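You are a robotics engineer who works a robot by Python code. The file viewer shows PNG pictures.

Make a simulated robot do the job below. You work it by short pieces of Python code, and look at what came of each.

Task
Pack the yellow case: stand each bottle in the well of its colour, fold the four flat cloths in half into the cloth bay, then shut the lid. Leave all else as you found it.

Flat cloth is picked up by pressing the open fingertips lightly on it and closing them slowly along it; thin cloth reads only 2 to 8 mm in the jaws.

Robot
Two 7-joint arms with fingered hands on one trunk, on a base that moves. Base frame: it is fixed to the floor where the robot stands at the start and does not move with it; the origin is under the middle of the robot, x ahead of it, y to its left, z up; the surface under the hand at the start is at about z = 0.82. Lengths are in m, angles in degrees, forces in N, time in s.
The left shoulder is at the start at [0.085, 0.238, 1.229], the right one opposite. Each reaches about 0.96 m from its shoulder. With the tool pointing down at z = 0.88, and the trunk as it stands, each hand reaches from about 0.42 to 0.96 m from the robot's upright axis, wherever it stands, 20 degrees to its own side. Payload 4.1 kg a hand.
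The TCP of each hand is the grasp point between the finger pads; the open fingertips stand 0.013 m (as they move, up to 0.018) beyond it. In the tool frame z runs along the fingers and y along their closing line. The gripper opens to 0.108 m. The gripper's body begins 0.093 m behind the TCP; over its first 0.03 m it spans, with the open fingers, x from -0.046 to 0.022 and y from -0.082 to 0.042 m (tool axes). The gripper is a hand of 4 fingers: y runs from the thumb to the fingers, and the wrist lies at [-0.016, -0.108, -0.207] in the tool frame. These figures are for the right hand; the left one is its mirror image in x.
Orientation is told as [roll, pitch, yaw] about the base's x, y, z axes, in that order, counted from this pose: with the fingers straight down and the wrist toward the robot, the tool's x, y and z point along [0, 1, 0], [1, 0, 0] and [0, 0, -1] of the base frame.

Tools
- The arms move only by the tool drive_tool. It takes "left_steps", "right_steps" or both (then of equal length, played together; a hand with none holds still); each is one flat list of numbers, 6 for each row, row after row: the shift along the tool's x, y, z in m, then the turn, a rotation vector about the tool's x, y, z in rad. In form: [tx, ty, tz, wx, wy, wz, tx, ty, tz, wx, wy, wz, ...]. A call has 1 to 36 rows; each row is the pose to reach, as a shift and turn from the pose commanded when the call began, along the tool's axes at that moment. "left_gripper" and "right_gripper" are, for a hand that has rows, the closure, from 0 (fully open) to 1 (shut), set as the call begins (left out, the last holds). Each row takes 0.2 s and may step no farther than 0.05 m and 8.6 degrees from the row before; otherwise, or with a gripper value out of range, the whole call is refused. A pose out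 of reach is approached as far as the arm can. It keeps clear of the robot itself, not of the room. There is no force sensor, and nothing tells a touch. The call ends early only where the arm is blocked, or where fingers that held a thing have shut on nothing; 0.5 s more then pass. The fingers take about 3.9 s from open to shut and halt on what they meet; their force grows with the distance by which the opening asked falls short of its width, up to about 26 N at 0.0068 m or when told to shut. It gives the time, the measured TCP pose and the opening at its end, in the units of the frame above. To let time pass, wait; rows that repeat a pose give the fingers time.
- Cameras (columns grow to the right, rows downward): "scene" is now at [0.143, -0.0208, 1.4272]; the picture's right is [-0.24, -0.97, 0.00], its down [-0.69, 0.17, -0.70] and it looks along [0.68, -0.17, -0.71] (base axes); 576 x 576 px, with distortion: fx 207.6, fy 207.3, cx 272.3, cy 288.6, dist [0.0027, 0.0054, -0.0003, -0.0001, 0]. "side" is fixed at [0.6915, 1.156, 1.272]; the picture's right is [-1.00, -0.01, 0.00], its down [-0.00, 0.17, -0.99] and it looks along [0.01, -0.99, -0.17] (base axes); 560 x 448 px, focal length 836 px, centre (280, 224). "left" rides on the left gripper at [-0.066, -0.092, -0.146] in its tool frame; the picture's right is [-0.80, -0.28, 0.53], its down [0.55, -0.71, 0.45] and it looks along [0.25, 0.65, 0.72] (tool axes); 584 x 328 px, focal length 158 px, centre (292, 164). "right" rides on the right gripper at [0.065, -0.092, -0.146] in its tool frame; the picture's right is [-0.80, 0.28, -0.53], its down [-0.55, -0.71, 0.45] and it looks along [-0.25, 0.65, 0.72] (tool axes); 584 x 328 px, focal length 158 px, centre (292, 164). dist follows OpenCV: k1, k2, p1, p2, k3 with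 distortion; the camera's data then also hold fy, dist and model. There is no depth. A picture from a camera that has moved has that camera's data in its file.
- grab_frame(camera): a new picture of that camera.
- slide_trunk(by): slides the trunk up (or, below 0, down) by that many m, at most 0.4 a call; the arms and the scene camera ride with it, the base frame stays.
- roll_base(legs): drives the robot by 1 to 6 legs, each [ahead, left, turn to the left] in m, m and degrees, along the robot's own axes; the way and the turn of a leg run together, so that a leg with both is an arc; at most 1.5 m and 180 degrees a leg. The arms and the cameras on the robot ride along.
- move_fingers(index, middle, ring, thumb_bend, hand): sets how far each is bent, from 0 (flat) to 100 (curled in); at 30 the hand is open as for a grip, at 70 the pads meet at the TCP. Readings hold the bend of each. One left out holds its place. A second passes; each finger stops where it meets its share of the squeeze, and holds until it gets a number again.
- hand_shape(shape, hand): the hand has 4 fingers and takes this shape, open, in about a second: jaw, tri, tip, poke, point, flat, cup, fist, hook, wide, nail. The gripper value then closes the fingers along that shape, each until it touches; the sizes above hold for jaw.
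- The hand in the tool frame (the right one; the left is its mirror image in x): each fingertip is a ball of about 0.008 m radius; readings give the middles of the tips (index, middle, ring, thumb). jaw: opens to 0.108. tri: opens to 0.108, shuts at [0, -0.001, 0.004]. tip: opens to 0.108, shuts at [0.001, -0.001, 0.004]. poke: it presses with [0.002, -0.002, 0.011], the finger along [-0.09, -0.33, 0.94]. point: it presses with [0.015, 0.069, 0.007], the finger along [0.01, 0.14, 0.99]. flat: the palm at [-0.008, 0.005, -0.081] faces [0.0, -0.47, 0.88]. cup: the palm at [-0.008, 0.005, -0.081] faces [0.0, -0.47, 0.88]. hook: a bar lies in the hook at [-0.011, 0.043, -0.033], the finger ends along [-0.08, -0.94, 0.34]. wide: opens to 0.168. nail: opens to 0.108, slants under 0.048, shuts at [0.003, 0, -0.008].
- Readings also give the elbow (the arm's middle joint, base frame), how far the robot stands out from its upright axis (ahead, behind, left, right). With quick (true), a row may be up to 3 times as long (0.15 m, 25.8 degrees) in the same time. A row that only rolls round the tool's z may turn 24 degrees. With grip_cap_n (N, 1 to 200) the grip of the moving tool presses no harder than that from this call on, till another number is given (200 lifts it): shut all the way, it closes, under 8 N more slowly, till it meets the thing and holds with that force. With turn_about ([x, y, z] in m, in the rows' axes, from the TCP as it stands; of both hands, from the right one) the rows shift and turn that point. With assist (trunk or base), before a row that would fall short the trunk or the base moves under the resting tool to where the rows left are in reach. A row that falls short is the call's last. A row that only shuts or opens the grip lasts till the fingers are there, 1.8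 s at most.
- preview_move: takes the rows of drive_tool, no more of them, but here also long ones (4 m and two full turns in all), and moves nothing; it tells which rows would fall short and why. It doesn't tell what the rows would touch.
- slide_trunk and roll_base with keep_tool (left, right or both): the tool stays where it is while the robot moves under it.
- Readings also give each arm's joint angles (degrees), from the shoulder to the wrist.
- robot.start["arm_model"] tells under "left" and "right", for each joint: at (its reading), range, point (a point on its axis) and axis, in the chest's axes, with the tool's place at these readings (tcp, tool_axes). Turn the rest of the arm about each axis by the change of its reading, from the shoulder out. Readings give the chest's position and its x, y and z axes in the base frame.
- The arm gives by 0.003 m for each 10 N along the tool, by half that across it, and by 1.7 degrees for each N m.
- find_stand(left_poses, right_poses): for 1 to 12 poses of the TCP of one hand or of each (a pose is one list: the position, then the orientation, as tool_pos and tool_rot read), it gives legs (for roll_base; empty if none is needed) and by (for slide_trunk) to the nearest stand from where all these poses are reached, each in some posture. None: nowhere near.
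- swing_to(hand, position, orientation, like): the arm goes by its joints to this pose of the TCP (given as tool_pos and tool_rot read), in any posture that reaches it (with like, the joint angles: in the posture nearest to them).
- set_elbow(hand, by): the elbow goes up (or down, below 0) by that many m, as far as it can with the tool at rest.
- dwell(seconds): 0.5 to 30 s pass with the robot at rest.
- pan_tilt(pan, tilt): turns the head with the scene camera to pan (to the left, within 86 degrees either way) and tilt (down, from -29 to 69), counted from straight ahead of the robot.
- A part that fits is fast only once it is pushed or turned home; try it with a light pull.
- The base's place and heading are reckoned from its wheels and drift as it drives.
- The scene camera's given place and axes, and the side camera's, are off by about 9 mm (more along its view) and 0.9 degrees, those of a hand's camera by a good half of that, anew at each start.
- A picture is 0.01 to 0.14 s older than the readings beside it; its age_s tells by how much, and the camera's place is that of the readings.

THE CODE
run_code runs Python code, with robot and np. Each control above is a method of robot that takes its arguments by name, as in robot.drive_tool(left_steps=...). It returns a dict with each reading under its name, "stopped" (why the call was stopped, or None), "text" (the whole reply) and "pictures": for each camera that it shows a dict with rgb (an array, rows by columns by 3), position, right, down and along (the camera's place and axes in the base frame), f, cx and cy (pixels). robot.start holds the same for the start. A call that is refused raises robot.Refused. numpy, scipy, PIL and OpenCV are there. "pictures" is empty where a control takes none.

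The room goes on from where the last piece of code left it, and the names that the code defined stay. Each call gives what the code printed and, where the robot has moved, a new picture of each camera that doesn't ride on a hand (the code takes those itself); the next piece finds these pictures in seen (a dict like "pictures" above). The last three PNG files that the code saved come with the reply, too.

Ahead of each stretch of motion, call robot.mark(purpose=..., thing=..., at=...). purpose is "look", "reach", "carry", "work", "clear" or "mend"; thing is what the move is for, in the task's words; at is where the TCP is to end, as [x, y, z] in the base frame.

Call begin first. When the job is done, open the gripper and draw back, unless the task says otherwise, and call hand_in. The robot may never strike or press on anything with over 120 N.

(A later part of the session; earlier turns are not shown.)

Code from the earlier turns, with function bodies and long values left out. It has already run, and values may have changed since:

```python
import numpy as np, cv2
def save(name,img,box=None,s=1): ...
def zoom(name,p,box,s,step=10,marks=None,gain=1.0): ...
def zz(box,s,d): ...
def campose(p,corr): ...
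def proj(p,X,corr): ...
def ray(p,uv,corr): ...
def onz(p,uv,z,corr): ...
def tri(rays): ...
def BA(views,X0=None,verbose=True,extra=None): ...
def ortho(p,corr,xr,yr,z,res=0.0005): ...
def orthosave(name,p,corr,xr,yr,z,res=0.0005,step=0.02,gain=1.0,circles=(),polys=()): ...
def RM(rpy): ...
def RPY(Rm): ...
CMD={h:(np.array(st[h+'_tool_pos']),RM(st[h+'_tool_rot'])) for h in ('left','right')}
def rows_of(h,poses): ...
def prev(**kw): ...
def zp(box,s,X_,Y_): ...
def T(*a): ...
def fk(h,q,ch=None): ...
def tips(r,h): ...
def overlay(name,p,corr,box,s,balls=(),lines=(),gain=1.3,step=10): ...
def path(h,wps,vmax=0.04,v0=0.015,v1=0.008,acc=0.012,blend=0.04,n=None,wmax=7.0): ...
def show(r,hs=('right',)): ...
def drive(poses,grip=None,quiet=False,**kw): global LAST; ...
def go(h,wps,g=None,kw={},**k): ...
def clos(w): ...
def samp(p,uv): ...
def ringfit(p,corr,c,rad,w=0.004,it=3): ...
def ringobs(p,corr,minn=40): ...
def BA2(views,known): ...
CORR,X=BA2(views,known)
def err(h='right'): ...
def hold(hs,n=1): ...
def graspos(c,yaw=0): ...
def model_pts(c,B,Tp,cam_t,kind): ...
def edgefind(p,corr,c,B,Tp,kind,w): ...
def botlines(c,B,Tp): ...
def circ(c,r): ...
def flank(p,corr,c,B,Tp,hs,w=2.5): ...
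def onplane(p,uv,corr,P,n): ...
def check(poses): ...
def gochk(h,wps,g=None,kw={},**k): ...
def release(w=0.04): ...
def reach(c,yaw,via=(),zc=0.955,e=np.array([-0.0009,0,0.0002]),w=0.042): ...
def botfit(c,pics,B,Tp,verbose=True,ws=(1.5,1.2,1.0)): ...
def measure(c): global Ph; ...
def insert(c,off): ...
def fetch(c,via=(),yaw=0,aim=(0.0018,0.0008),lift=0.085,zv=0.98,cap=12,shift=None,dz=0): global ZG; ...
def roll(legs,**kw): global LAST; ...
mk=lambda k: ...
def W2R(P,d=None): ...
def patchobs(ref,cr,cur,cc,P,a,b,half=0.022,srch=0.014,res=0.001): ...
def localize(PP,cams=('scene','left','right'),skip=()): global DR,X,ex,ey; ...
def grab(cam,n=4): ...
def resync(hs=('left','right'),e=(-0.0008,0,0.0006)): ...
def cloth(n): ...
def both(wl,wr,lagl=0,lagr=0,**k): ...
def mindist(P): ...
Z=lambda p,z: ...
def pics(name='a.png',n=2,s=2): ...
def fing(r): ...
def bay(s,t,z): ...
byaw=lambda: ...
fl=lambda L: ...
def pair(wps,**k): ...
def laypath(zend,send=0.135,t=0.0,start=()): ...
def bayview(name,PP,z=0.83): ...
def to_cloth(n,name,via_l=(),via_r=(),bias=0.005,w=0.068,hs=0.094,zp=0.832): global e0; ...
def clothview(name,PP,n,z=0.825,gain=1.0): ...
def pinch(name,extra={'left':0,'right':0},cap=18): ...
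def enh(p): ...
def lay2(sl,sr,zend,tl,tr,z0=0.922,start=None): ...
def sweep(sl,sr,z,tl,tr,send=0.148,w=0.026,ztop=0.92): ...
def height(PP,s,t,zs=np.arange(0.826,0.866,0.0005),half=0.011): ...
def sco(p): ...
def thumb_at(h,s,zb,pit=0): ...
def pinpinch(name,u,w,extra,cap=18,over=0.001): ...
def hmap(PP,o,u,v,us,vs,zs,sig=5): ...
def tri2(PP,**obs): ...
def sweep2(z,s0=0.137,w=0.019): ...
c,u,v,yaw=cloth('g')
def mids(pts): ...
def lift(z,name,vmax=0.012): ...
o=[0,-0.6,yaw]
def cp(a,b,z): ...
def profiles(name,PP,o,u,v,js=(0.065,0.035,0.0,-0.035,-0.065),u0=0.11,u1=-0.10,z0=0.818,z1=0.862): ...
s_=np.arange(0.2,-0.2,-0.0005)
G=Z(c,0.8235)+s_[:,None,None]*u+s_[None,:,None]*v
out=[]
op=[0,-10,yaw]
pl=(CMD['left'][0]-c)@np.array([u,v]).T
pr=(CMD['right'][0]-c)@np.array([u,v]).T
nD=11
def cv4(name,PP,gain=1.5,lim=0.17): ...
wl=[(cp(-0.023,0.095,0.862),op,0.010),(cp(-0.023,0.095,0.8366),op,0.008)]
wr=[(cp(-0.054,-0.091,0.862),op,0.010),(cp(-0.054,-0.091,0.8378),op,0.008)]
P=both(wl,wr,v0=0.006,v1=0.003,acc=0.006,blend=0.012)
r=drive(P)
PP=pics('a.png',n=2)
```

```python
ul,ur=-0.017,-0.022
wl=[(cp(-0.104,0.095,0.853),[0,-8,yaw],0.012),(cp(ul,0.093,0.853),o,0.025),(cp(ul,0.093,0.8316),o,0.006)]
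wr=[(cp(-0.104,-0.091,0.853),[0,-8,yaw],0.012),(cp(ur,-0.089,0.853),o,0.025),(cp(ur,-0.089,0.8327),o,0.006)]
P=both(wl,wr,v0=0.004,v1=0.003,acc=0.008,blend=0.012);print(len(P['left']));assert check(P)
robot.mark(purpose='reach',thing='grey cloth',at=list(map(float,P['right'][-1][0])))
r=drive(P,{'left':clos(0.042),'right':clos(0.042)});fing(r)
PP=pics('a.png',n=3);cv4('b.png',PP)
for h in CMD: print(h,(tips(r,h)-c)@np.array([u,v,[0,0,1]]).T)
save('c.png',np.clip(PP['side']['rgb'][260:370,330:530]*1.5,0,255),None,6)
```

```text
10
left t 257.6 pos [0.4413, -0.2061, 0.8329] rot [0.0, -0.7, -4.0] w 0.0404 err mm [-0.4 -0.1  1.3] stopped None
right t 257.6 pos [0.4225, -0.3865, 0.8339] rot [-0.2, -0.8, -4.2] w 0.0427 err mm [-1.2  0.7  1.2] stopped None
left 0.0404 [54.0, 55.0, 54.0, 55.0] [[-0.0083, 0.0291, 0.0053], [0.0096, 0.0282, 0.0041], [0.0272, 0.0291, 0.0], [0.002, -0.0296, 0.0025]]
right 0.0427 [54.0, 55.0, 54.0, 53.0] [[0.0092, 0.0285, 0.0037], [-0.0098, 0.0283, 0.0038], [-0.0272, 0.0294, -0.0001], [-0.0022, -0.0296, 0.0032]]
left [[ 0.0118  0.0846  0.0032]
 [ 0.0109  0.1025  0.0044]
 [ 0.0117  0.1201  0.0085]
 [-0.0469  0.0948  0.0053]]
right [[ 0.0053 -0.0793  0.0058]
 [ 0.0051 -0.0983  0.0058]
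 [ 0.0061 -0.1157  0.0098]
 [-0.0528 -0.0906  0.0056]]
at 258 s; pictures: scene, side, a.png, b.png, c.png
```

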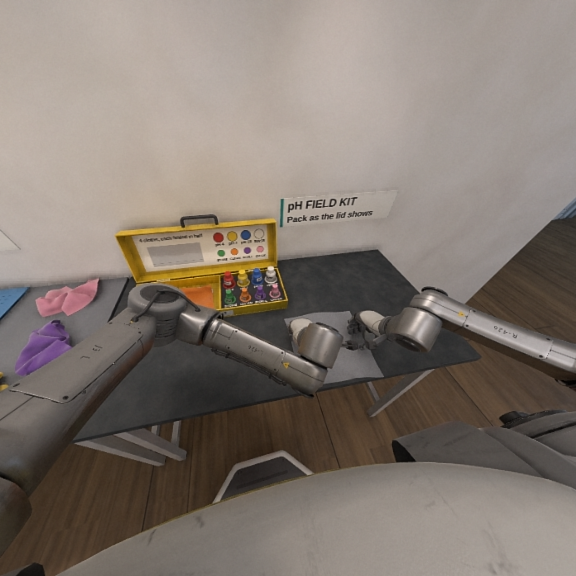

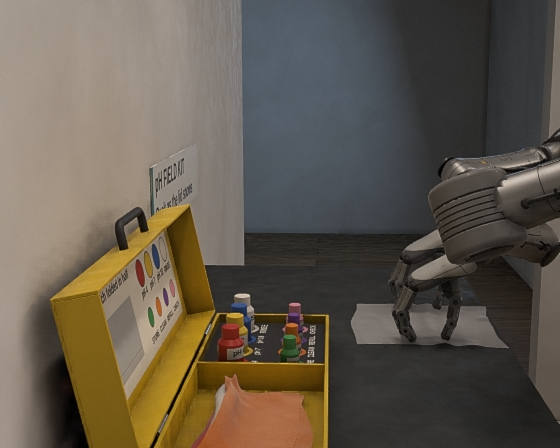

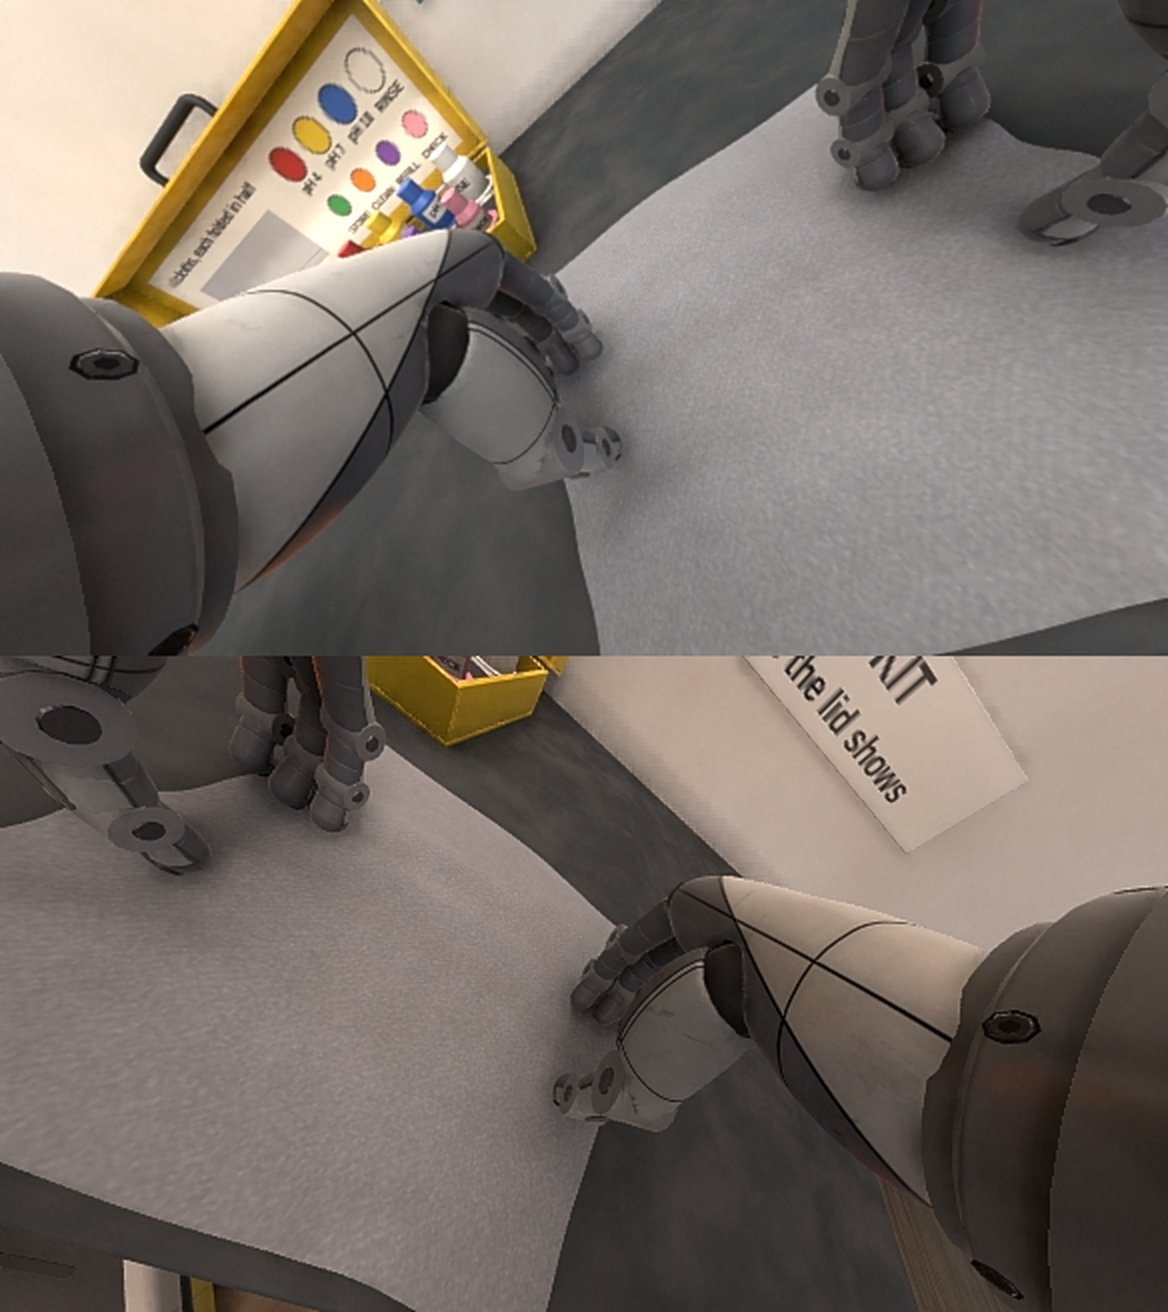

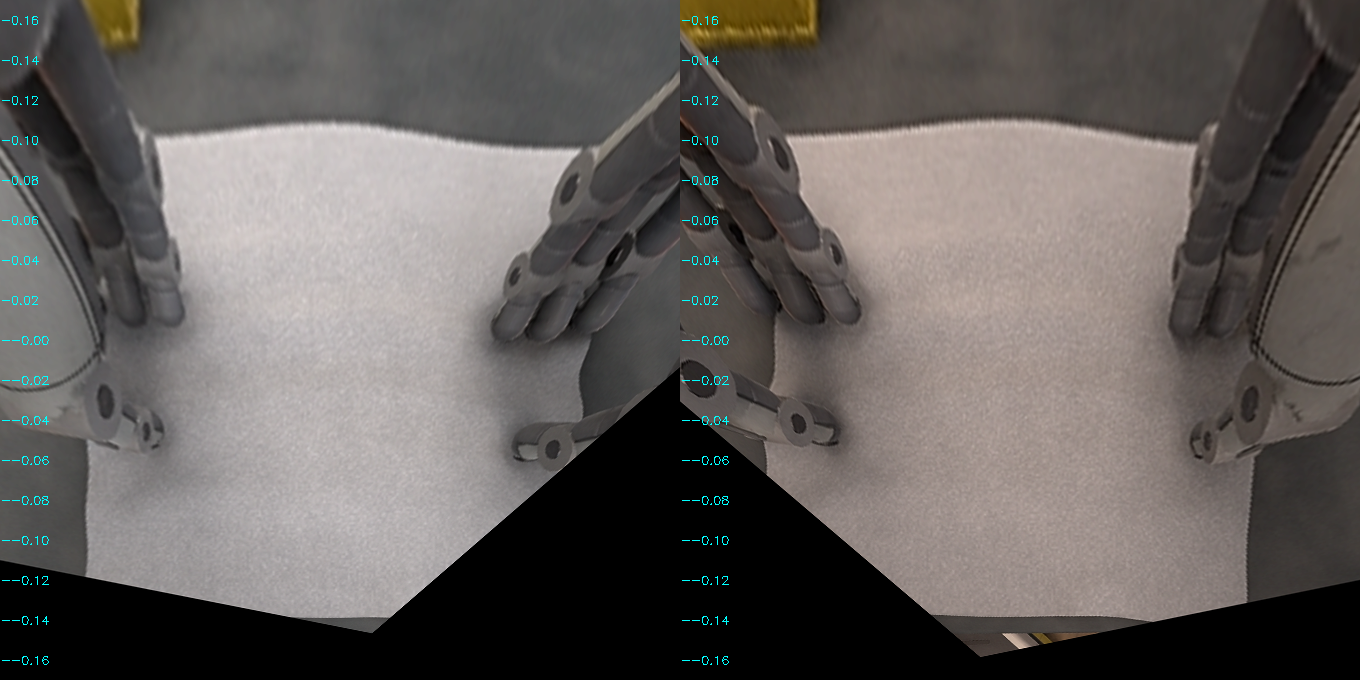

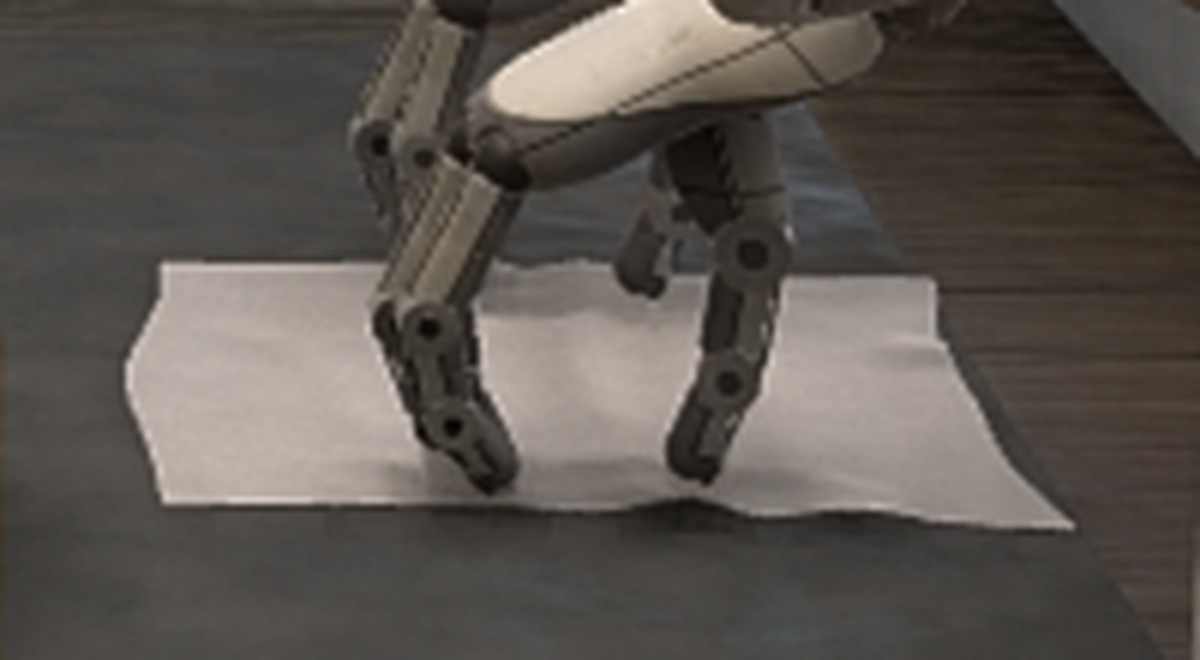

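```python
n=8;d=0.025
P={h:[(CMD[h][0]+u*d*min(1,(i+1)/n),CMD[h][1]) for i in range(n+2)] for h in CMD}
assert check(P)
robot.mark(purpose='work',thing='grey cloth',at=list(map(float,P['right'][-1][0])))
r=drive(P,{'left':1,'right':1},grip_cap_n=18);fing(r)
PP=pics('a.png',n=1);cv4('b.png',PP)
save('c.png',np.clip(PP['side']['rgb'][280:360,360:480]*1.5,0,255),None,10)
```

```text
left t 260.1 pos [0.4647, -0.2078, 0.8339] rot [-0.1, -0.5, -4.1] w 0.0 err mm [-1.9 -0.   2.3] stopped None
right t 260.1 pos [0.4466, -0.3881, 0.8332] rot [-0.1, -0.6, -4.2] w 0.0042 err mm [-2.1  0.9  0.5] stopped None
left 0.0 [71.0, 71.0, 72.0, 70.0] [[-0.0088, 0.0009, 0.0038], [0.0103, 0.0014, 0.0045], [0.0269, 0.0002, 0.0006], [0.0002, -0.0143, 0.0047]]
right 0.0042 [72.0, 72.0, 72.0, 60.0] [[0.0074, -0.0035, 0.002], [-0.0116, -0.001, 0.0032], [-0.0279, 0.0001, 0.0], [0.0006, -0.0176, 0.0023]]
at 260 s; pictures: scene, side, a.png, b.png, c.png
```

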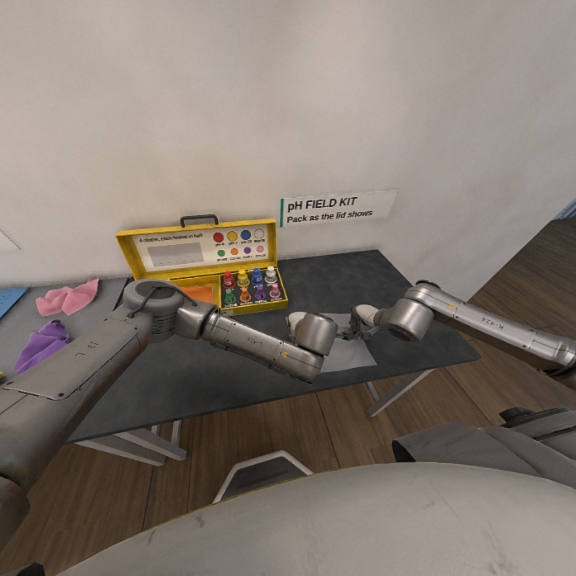

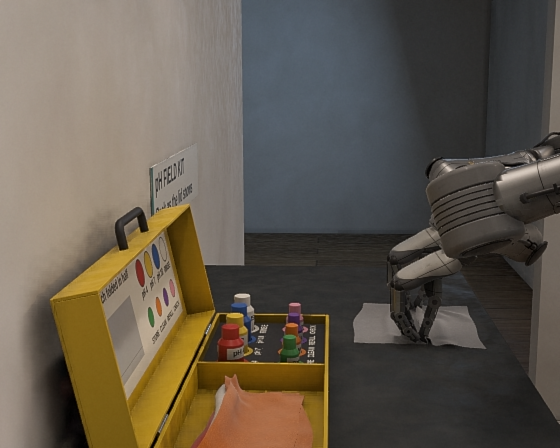

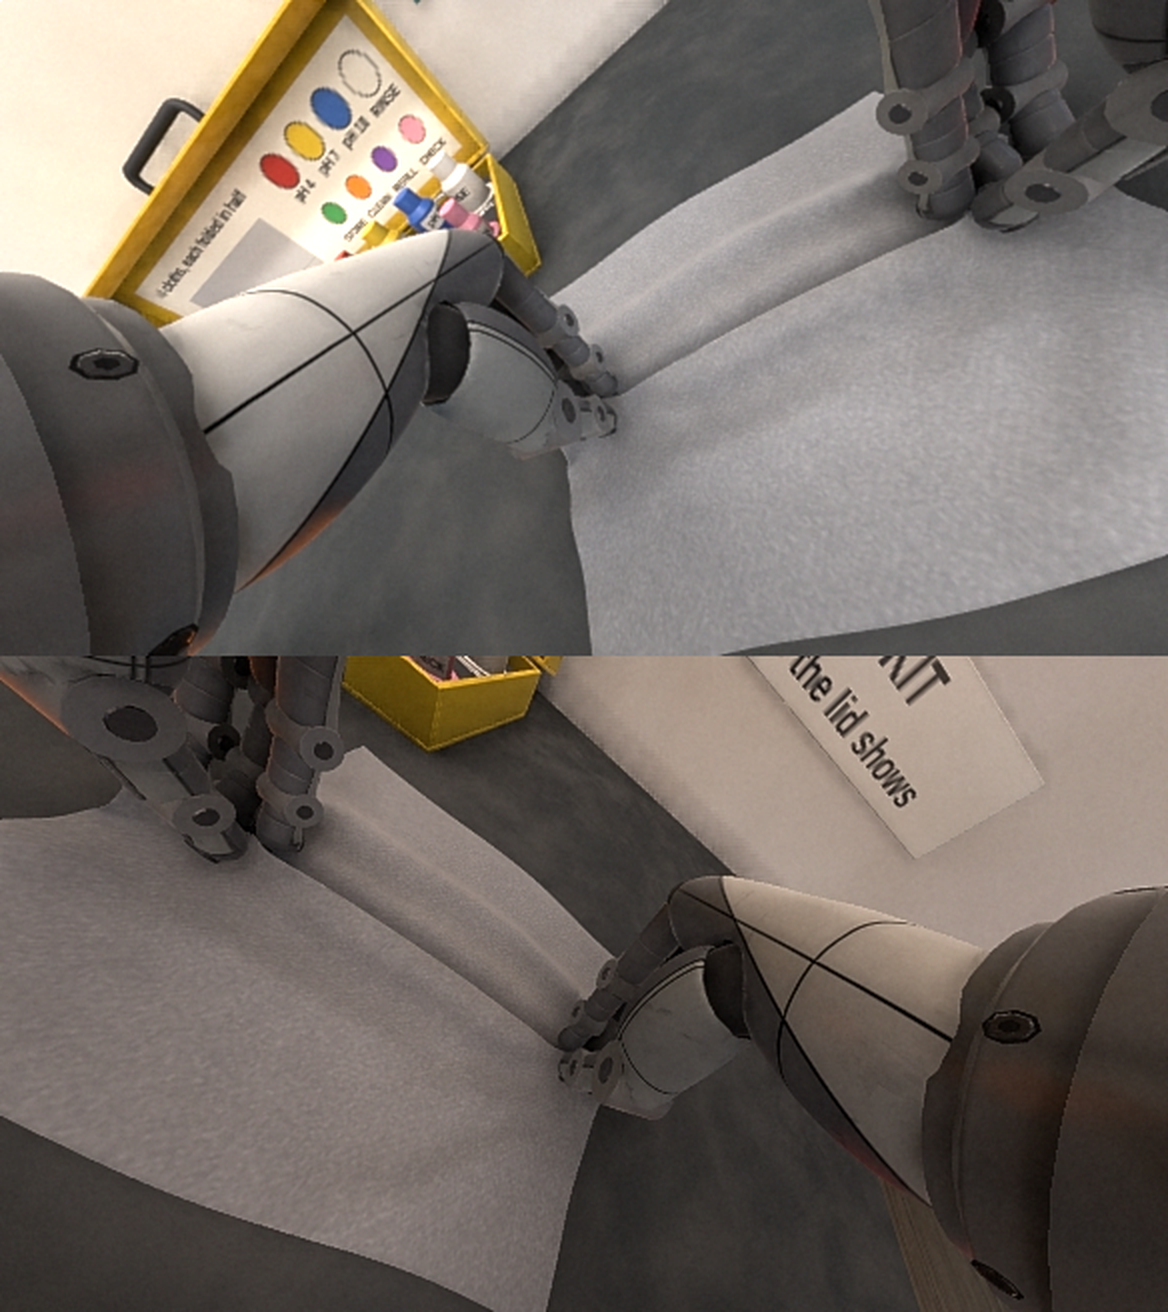

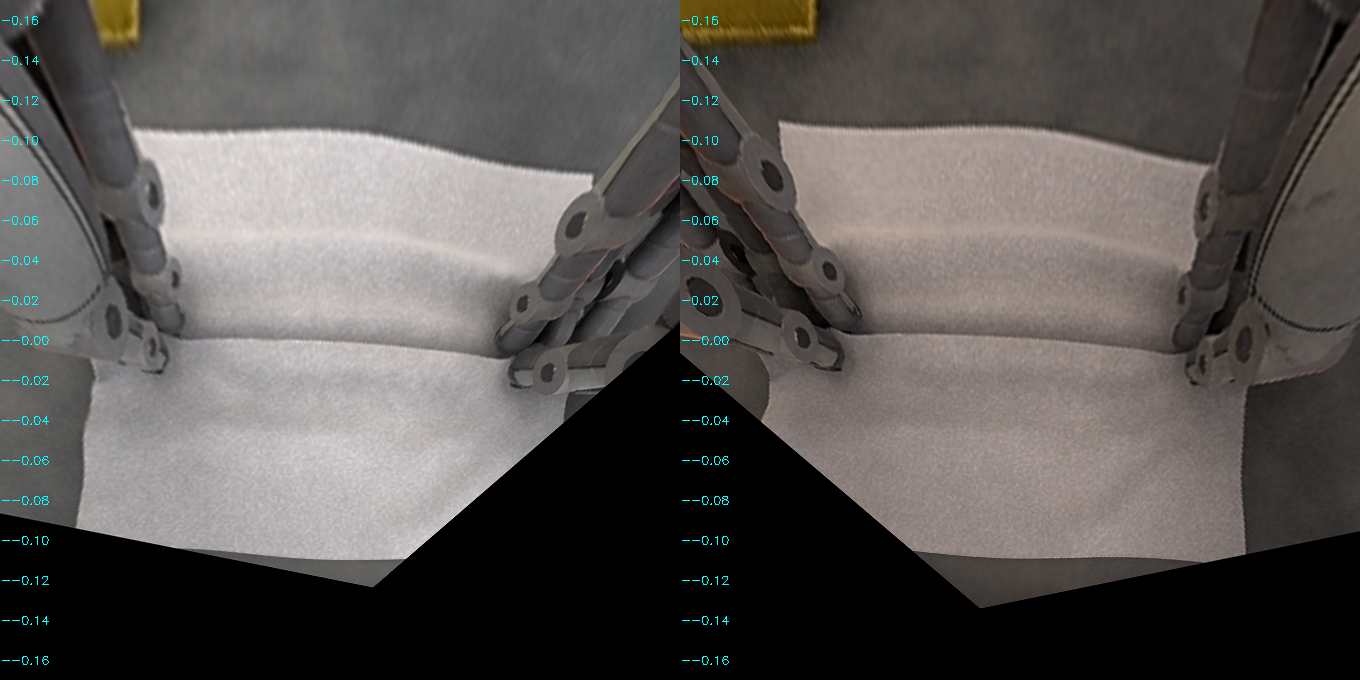

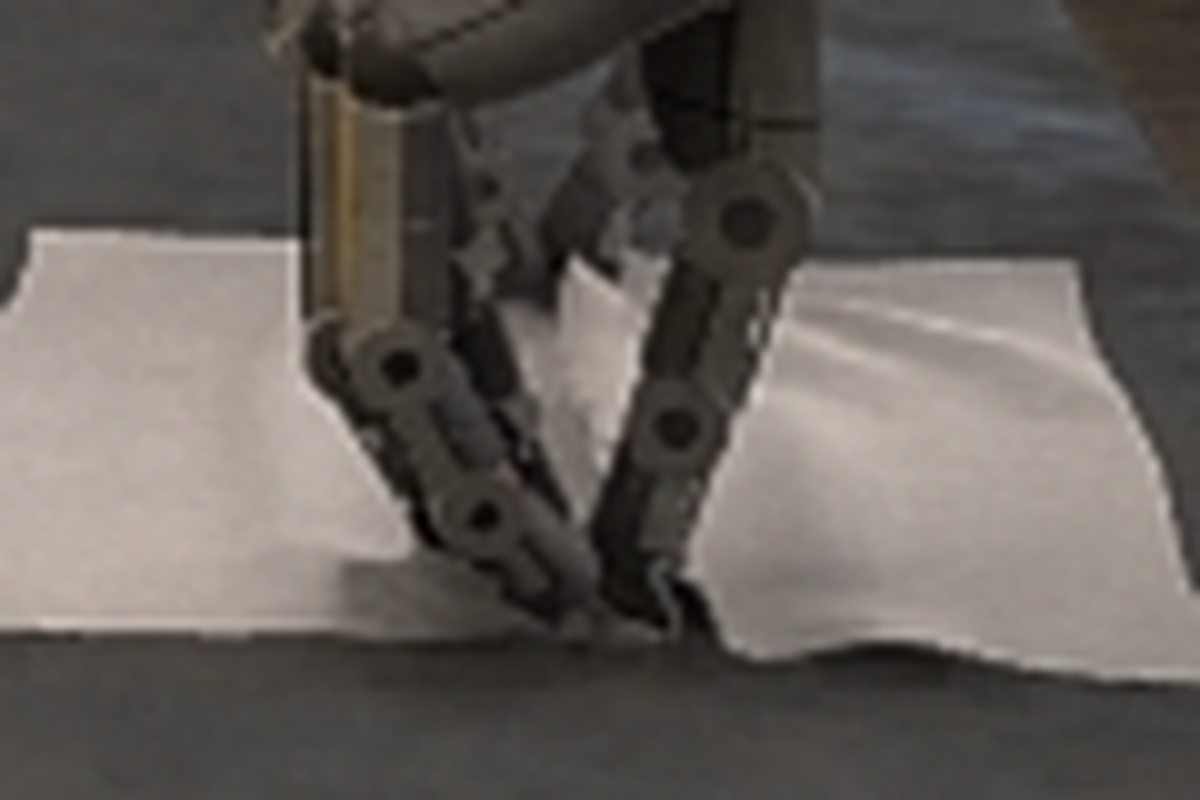

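```python
PP={k:grab(k,10) for k in ['left','right','side','scene']}
a=np.clip(PP['left']['rgb'][30:160,420:584]*1.6,0,255);b=np.clip(PP['right']['rgb'][30:160,40:204]*1.8,0,255)
save('a.png',np.hstack([b,a]),None,4.5)
profiles('b.png',PP,c,u,v,js=(0.06,0.0,-0.055),u0=0.08,u1=-0.08,z1=0.855)
```

```text
at 261 s; pictures: a.png, b.png
```

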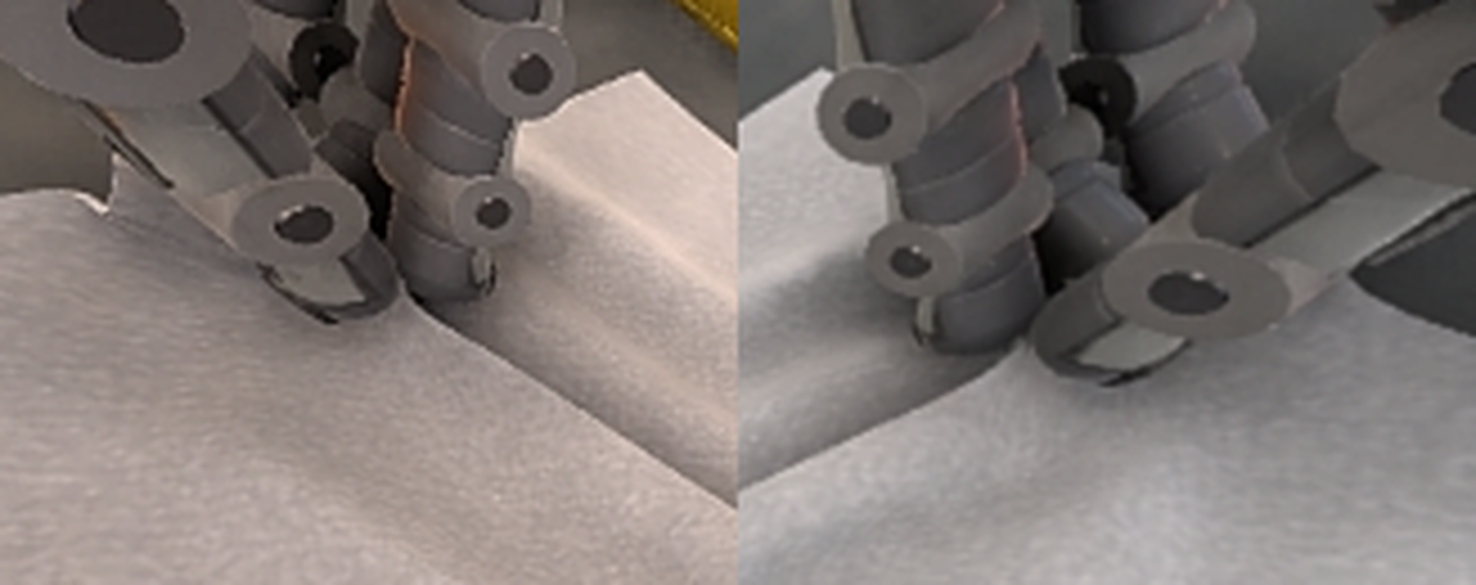

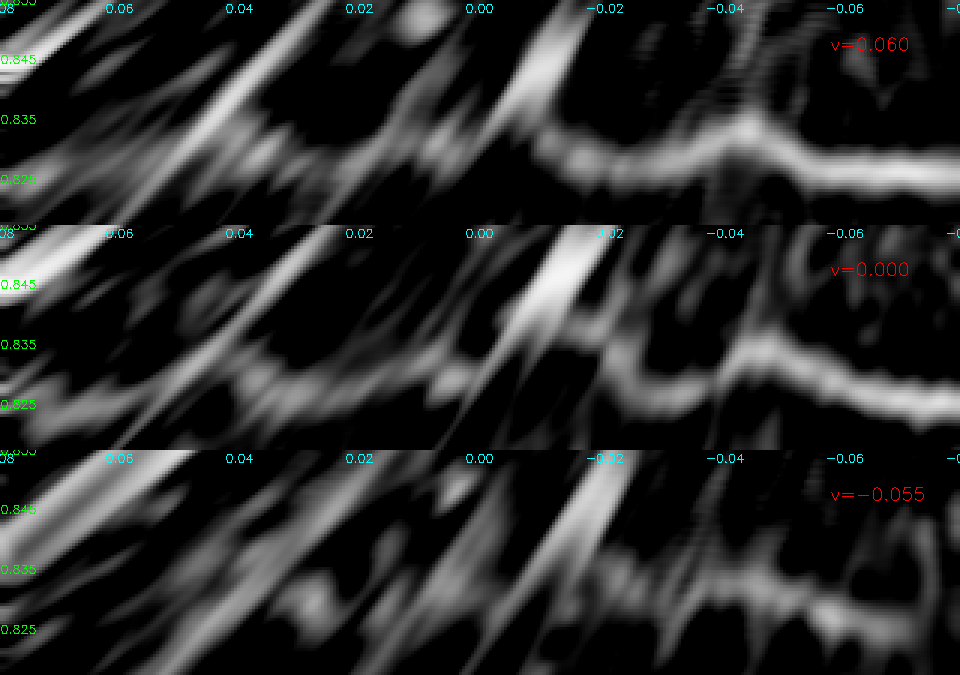

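```python
r=lift(0.866,'grey')
PP=pics('a.png',n=3)
a=np.clip(PP['left']['rgb'][30:160,420:584]*1.6,0,255);b=np.clip(PP['right']['rgb'][30:160,40:204]*1.8,0,255)
save('b.png',np.hstack([b,a]),None,4.5)
save('c.png',np.clip(PP['side']['rgb'][260:360,340:500]*1.5,0,255),None,8)
```

```text
left t 262.0 pos [0.4656, -0.2081, 0.8658] rot [0.0, -0.6, -4.1] w 0.0 err mm [-1.  -0.3 -0.2] stopped None
right t 262.0 pos [0.4472, -0.3886, 0.8665] rot [-0.1, -0.8, -4.2] w 0.0 err mm [-1.5  0.4  0.5] stopped None
left 0.0 [69.0, 72.0, 71.0, 74.0] [[-0.0094, 0.0055, 0.0053], [0.0101, 0.0002, 0.002], [0.0272, 0.0036, 0.0009], [-0.0021, -0.0024, 0.0012]]
right 0.0 [71.0, 72.0, 72.0, 63.0] [[0.0057, -0.001, 0.0031], [-0.0116, -0.001, 0.0032], [-0.0279, 0.0001, 0.0], [0.0003, -0.015, 0.0025]]
at 262 s; pictures: scene, side, a.png, b.png, c.png
```

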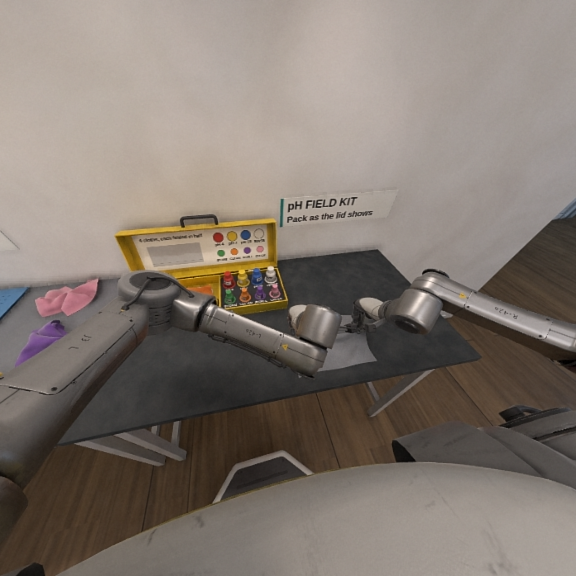

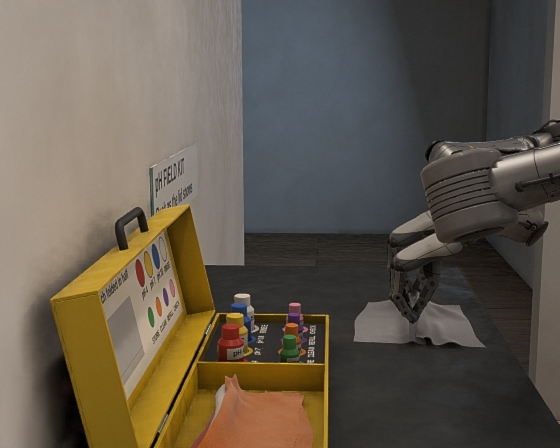

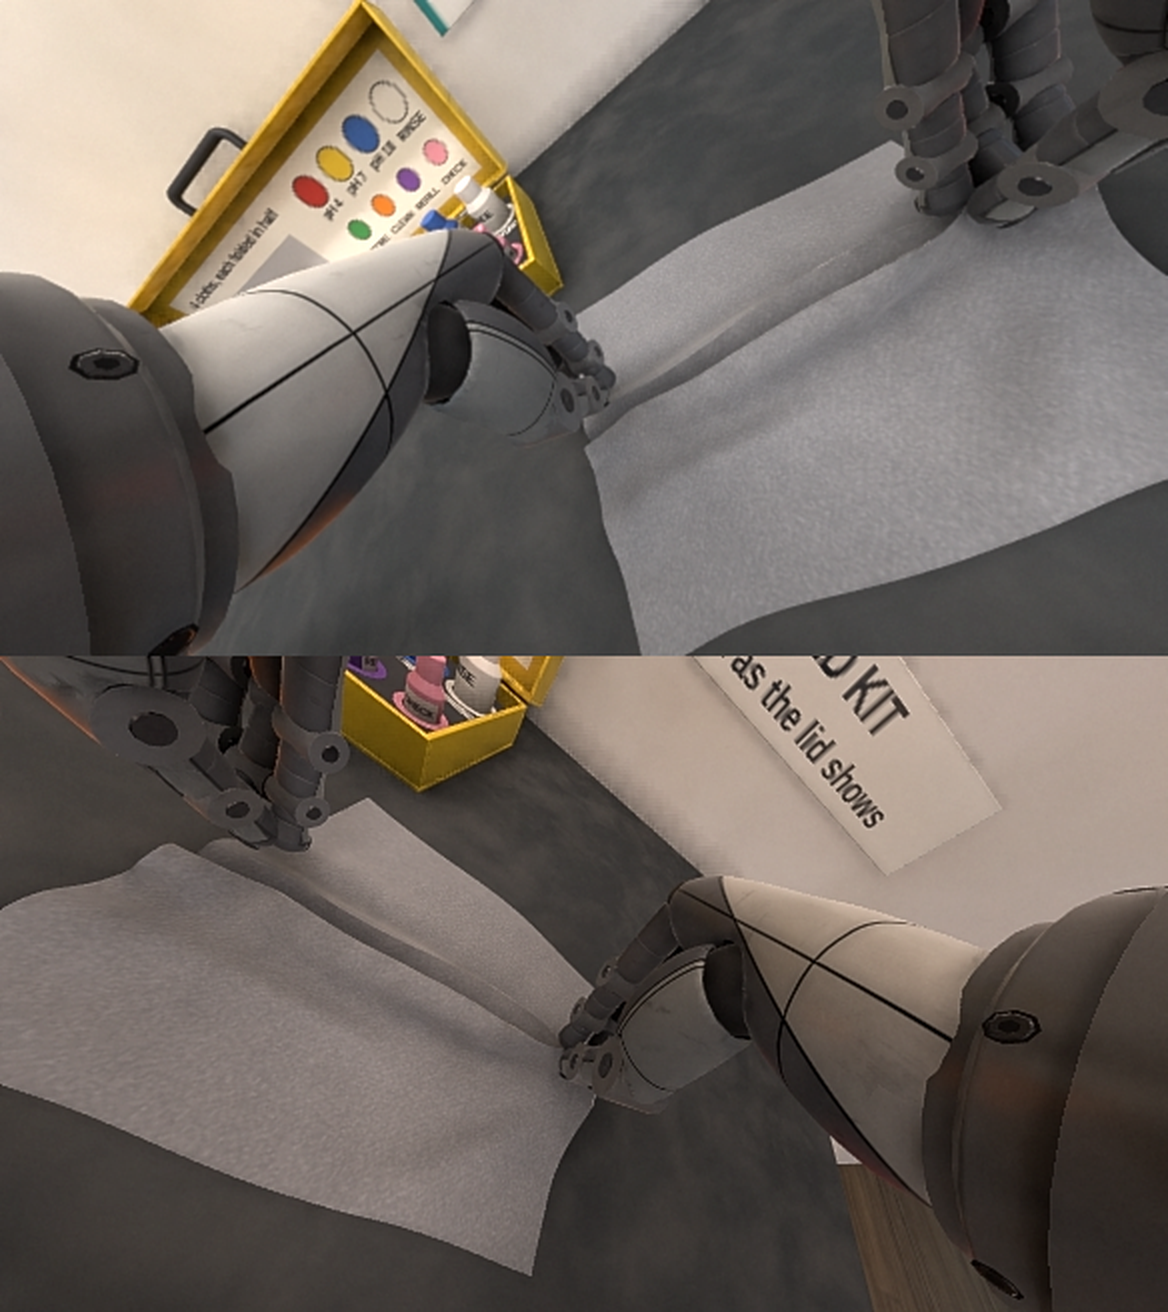

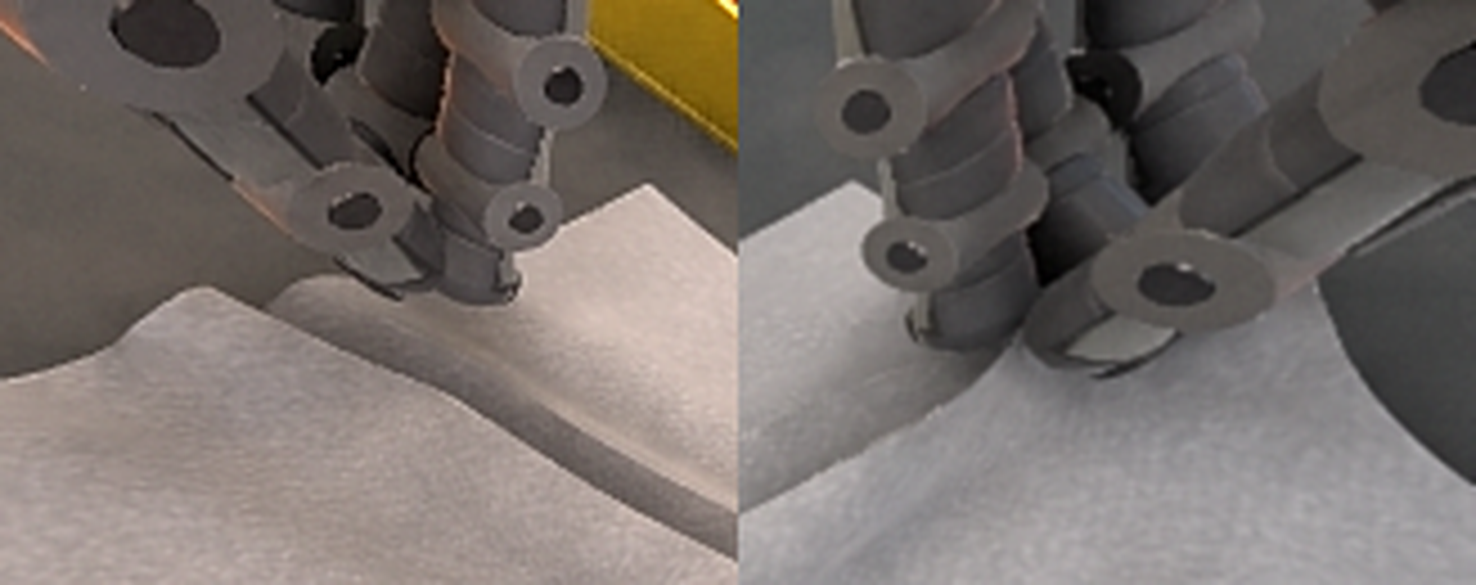

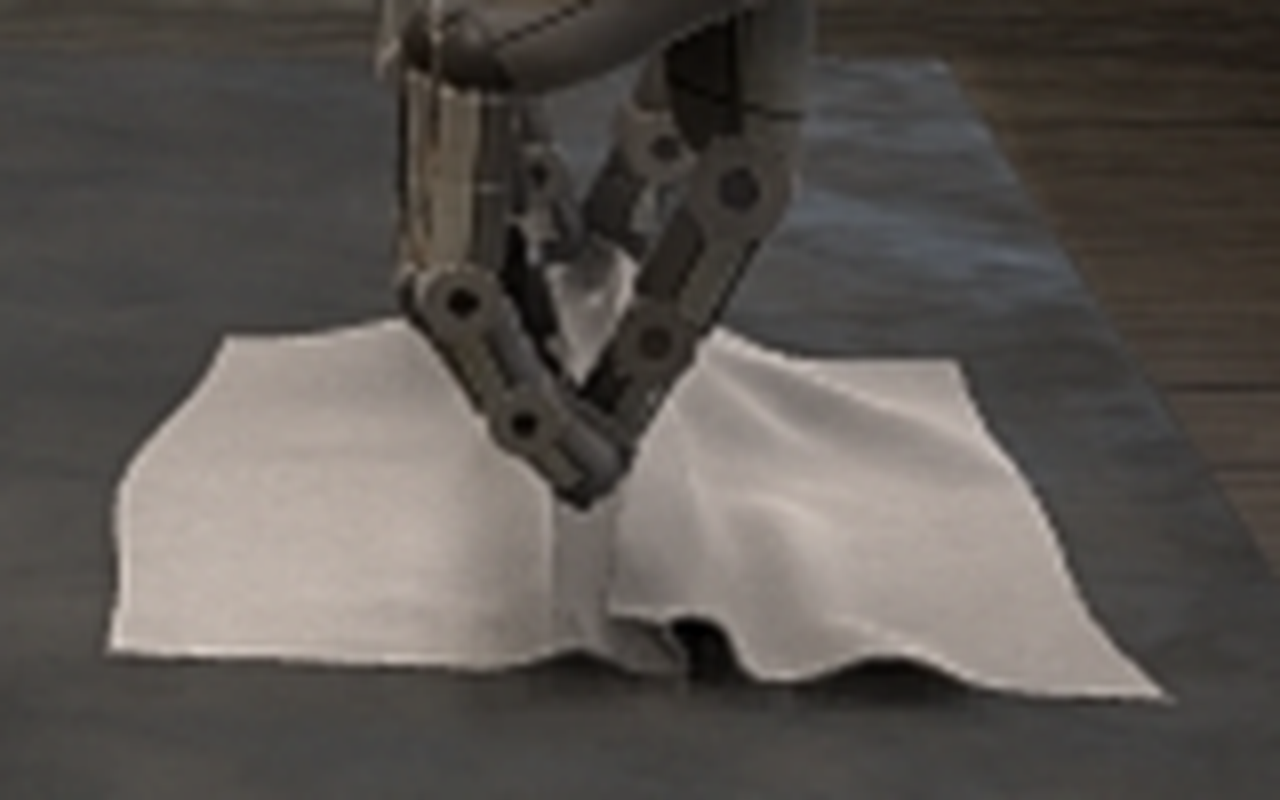

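```python
PP={k:grab(k,12) for k in ['left','right','side','scene']}
cv4('a.png',PP)
profiles('b.png',PP,c,u,v,js=(0.09,0.075,0.05,0.0,-0.05),u0=0.08,u1=-0.08,z1=0.862)
```

```text
at 262 s; pictures: a.png, b.png
```

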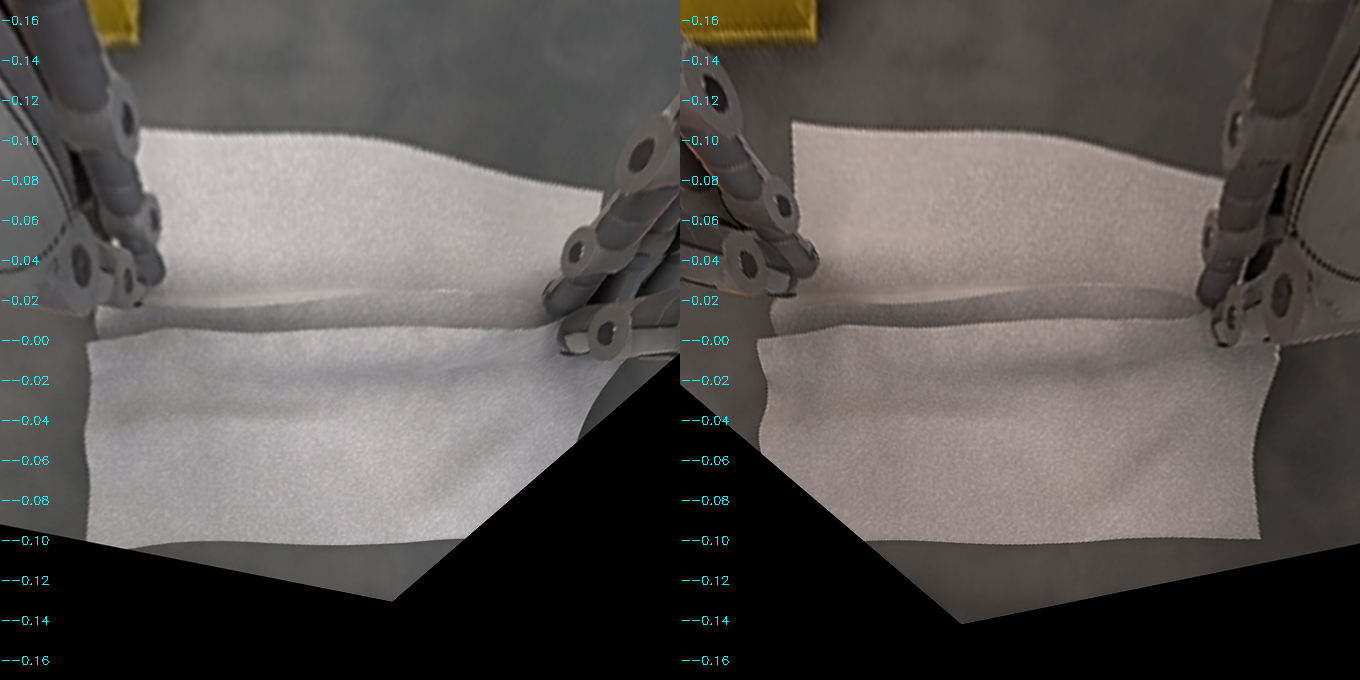

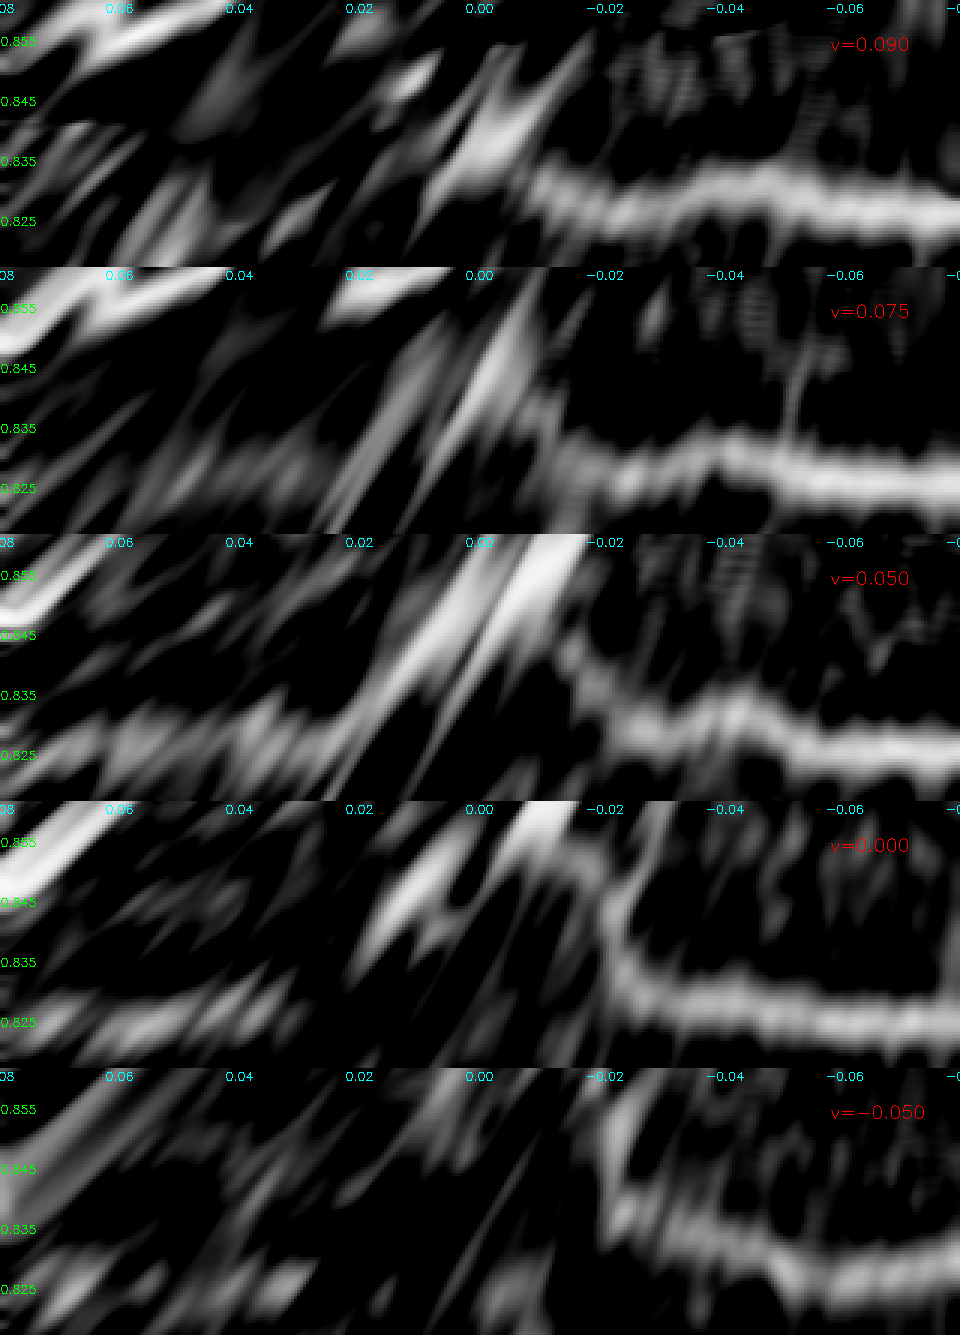

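```python
Pl=path('left',[(cp(-0.002,0.089,0.860),o,0.003),(cp(-0.003,0.089,0.8318),o,0.007)],v0=0.002,v1=0.003,acc=0.003,blend=0.005)
print(len(Pl));assert check({'left':Pl})
robot.mark(purpose='mend',thing='grey cloth',at=list(map(float,Pl[-1][0])))
r=drive({'left':Pl},{'left':clos(0.028)});fing(r)
PP=pics('a.png',n=3)
a=np.clip(PP['left']['rgb'][30:160,420:584]*1.6,0,255);b=np.clip(PP['right']['rgb'][50:180,60:224]*1.8,0,255)
save('b.png',np.hstack([b,a]),None,4.5)
save('c.png',np.clip(PP['side']['rgb'][260:360,340:500]*1.5,0,255),None,8)
```

```text
9
left t 264.5 pos [0.4542, -0.211, 0.8329] rot [-0.1, -0.7, -4.0] w 0.0284 err mm [-1.1 -0.   1.1] stopped None
left 0.0284 [59.0, 59.0, 60.0, 59.0] [[-0.0092, 0.022, 0.0051], [0.0088, 0.0214, 0.0039], [0.0274, 0.0217, 0.0001], [0.0008, -0.0221, 0.0023]]
right 0.0 [71.0, 72.0, 72.0, 63.0] [[0.0057, -0.001, 0.0031], [-0.0116, -0.001, 0.0032], [-0.0279, 0.0001, 0.0], [0.0003, -0.015, 0.0025]]
at 264 s; pictures: scene, side, a.png, b.png, c.png
```

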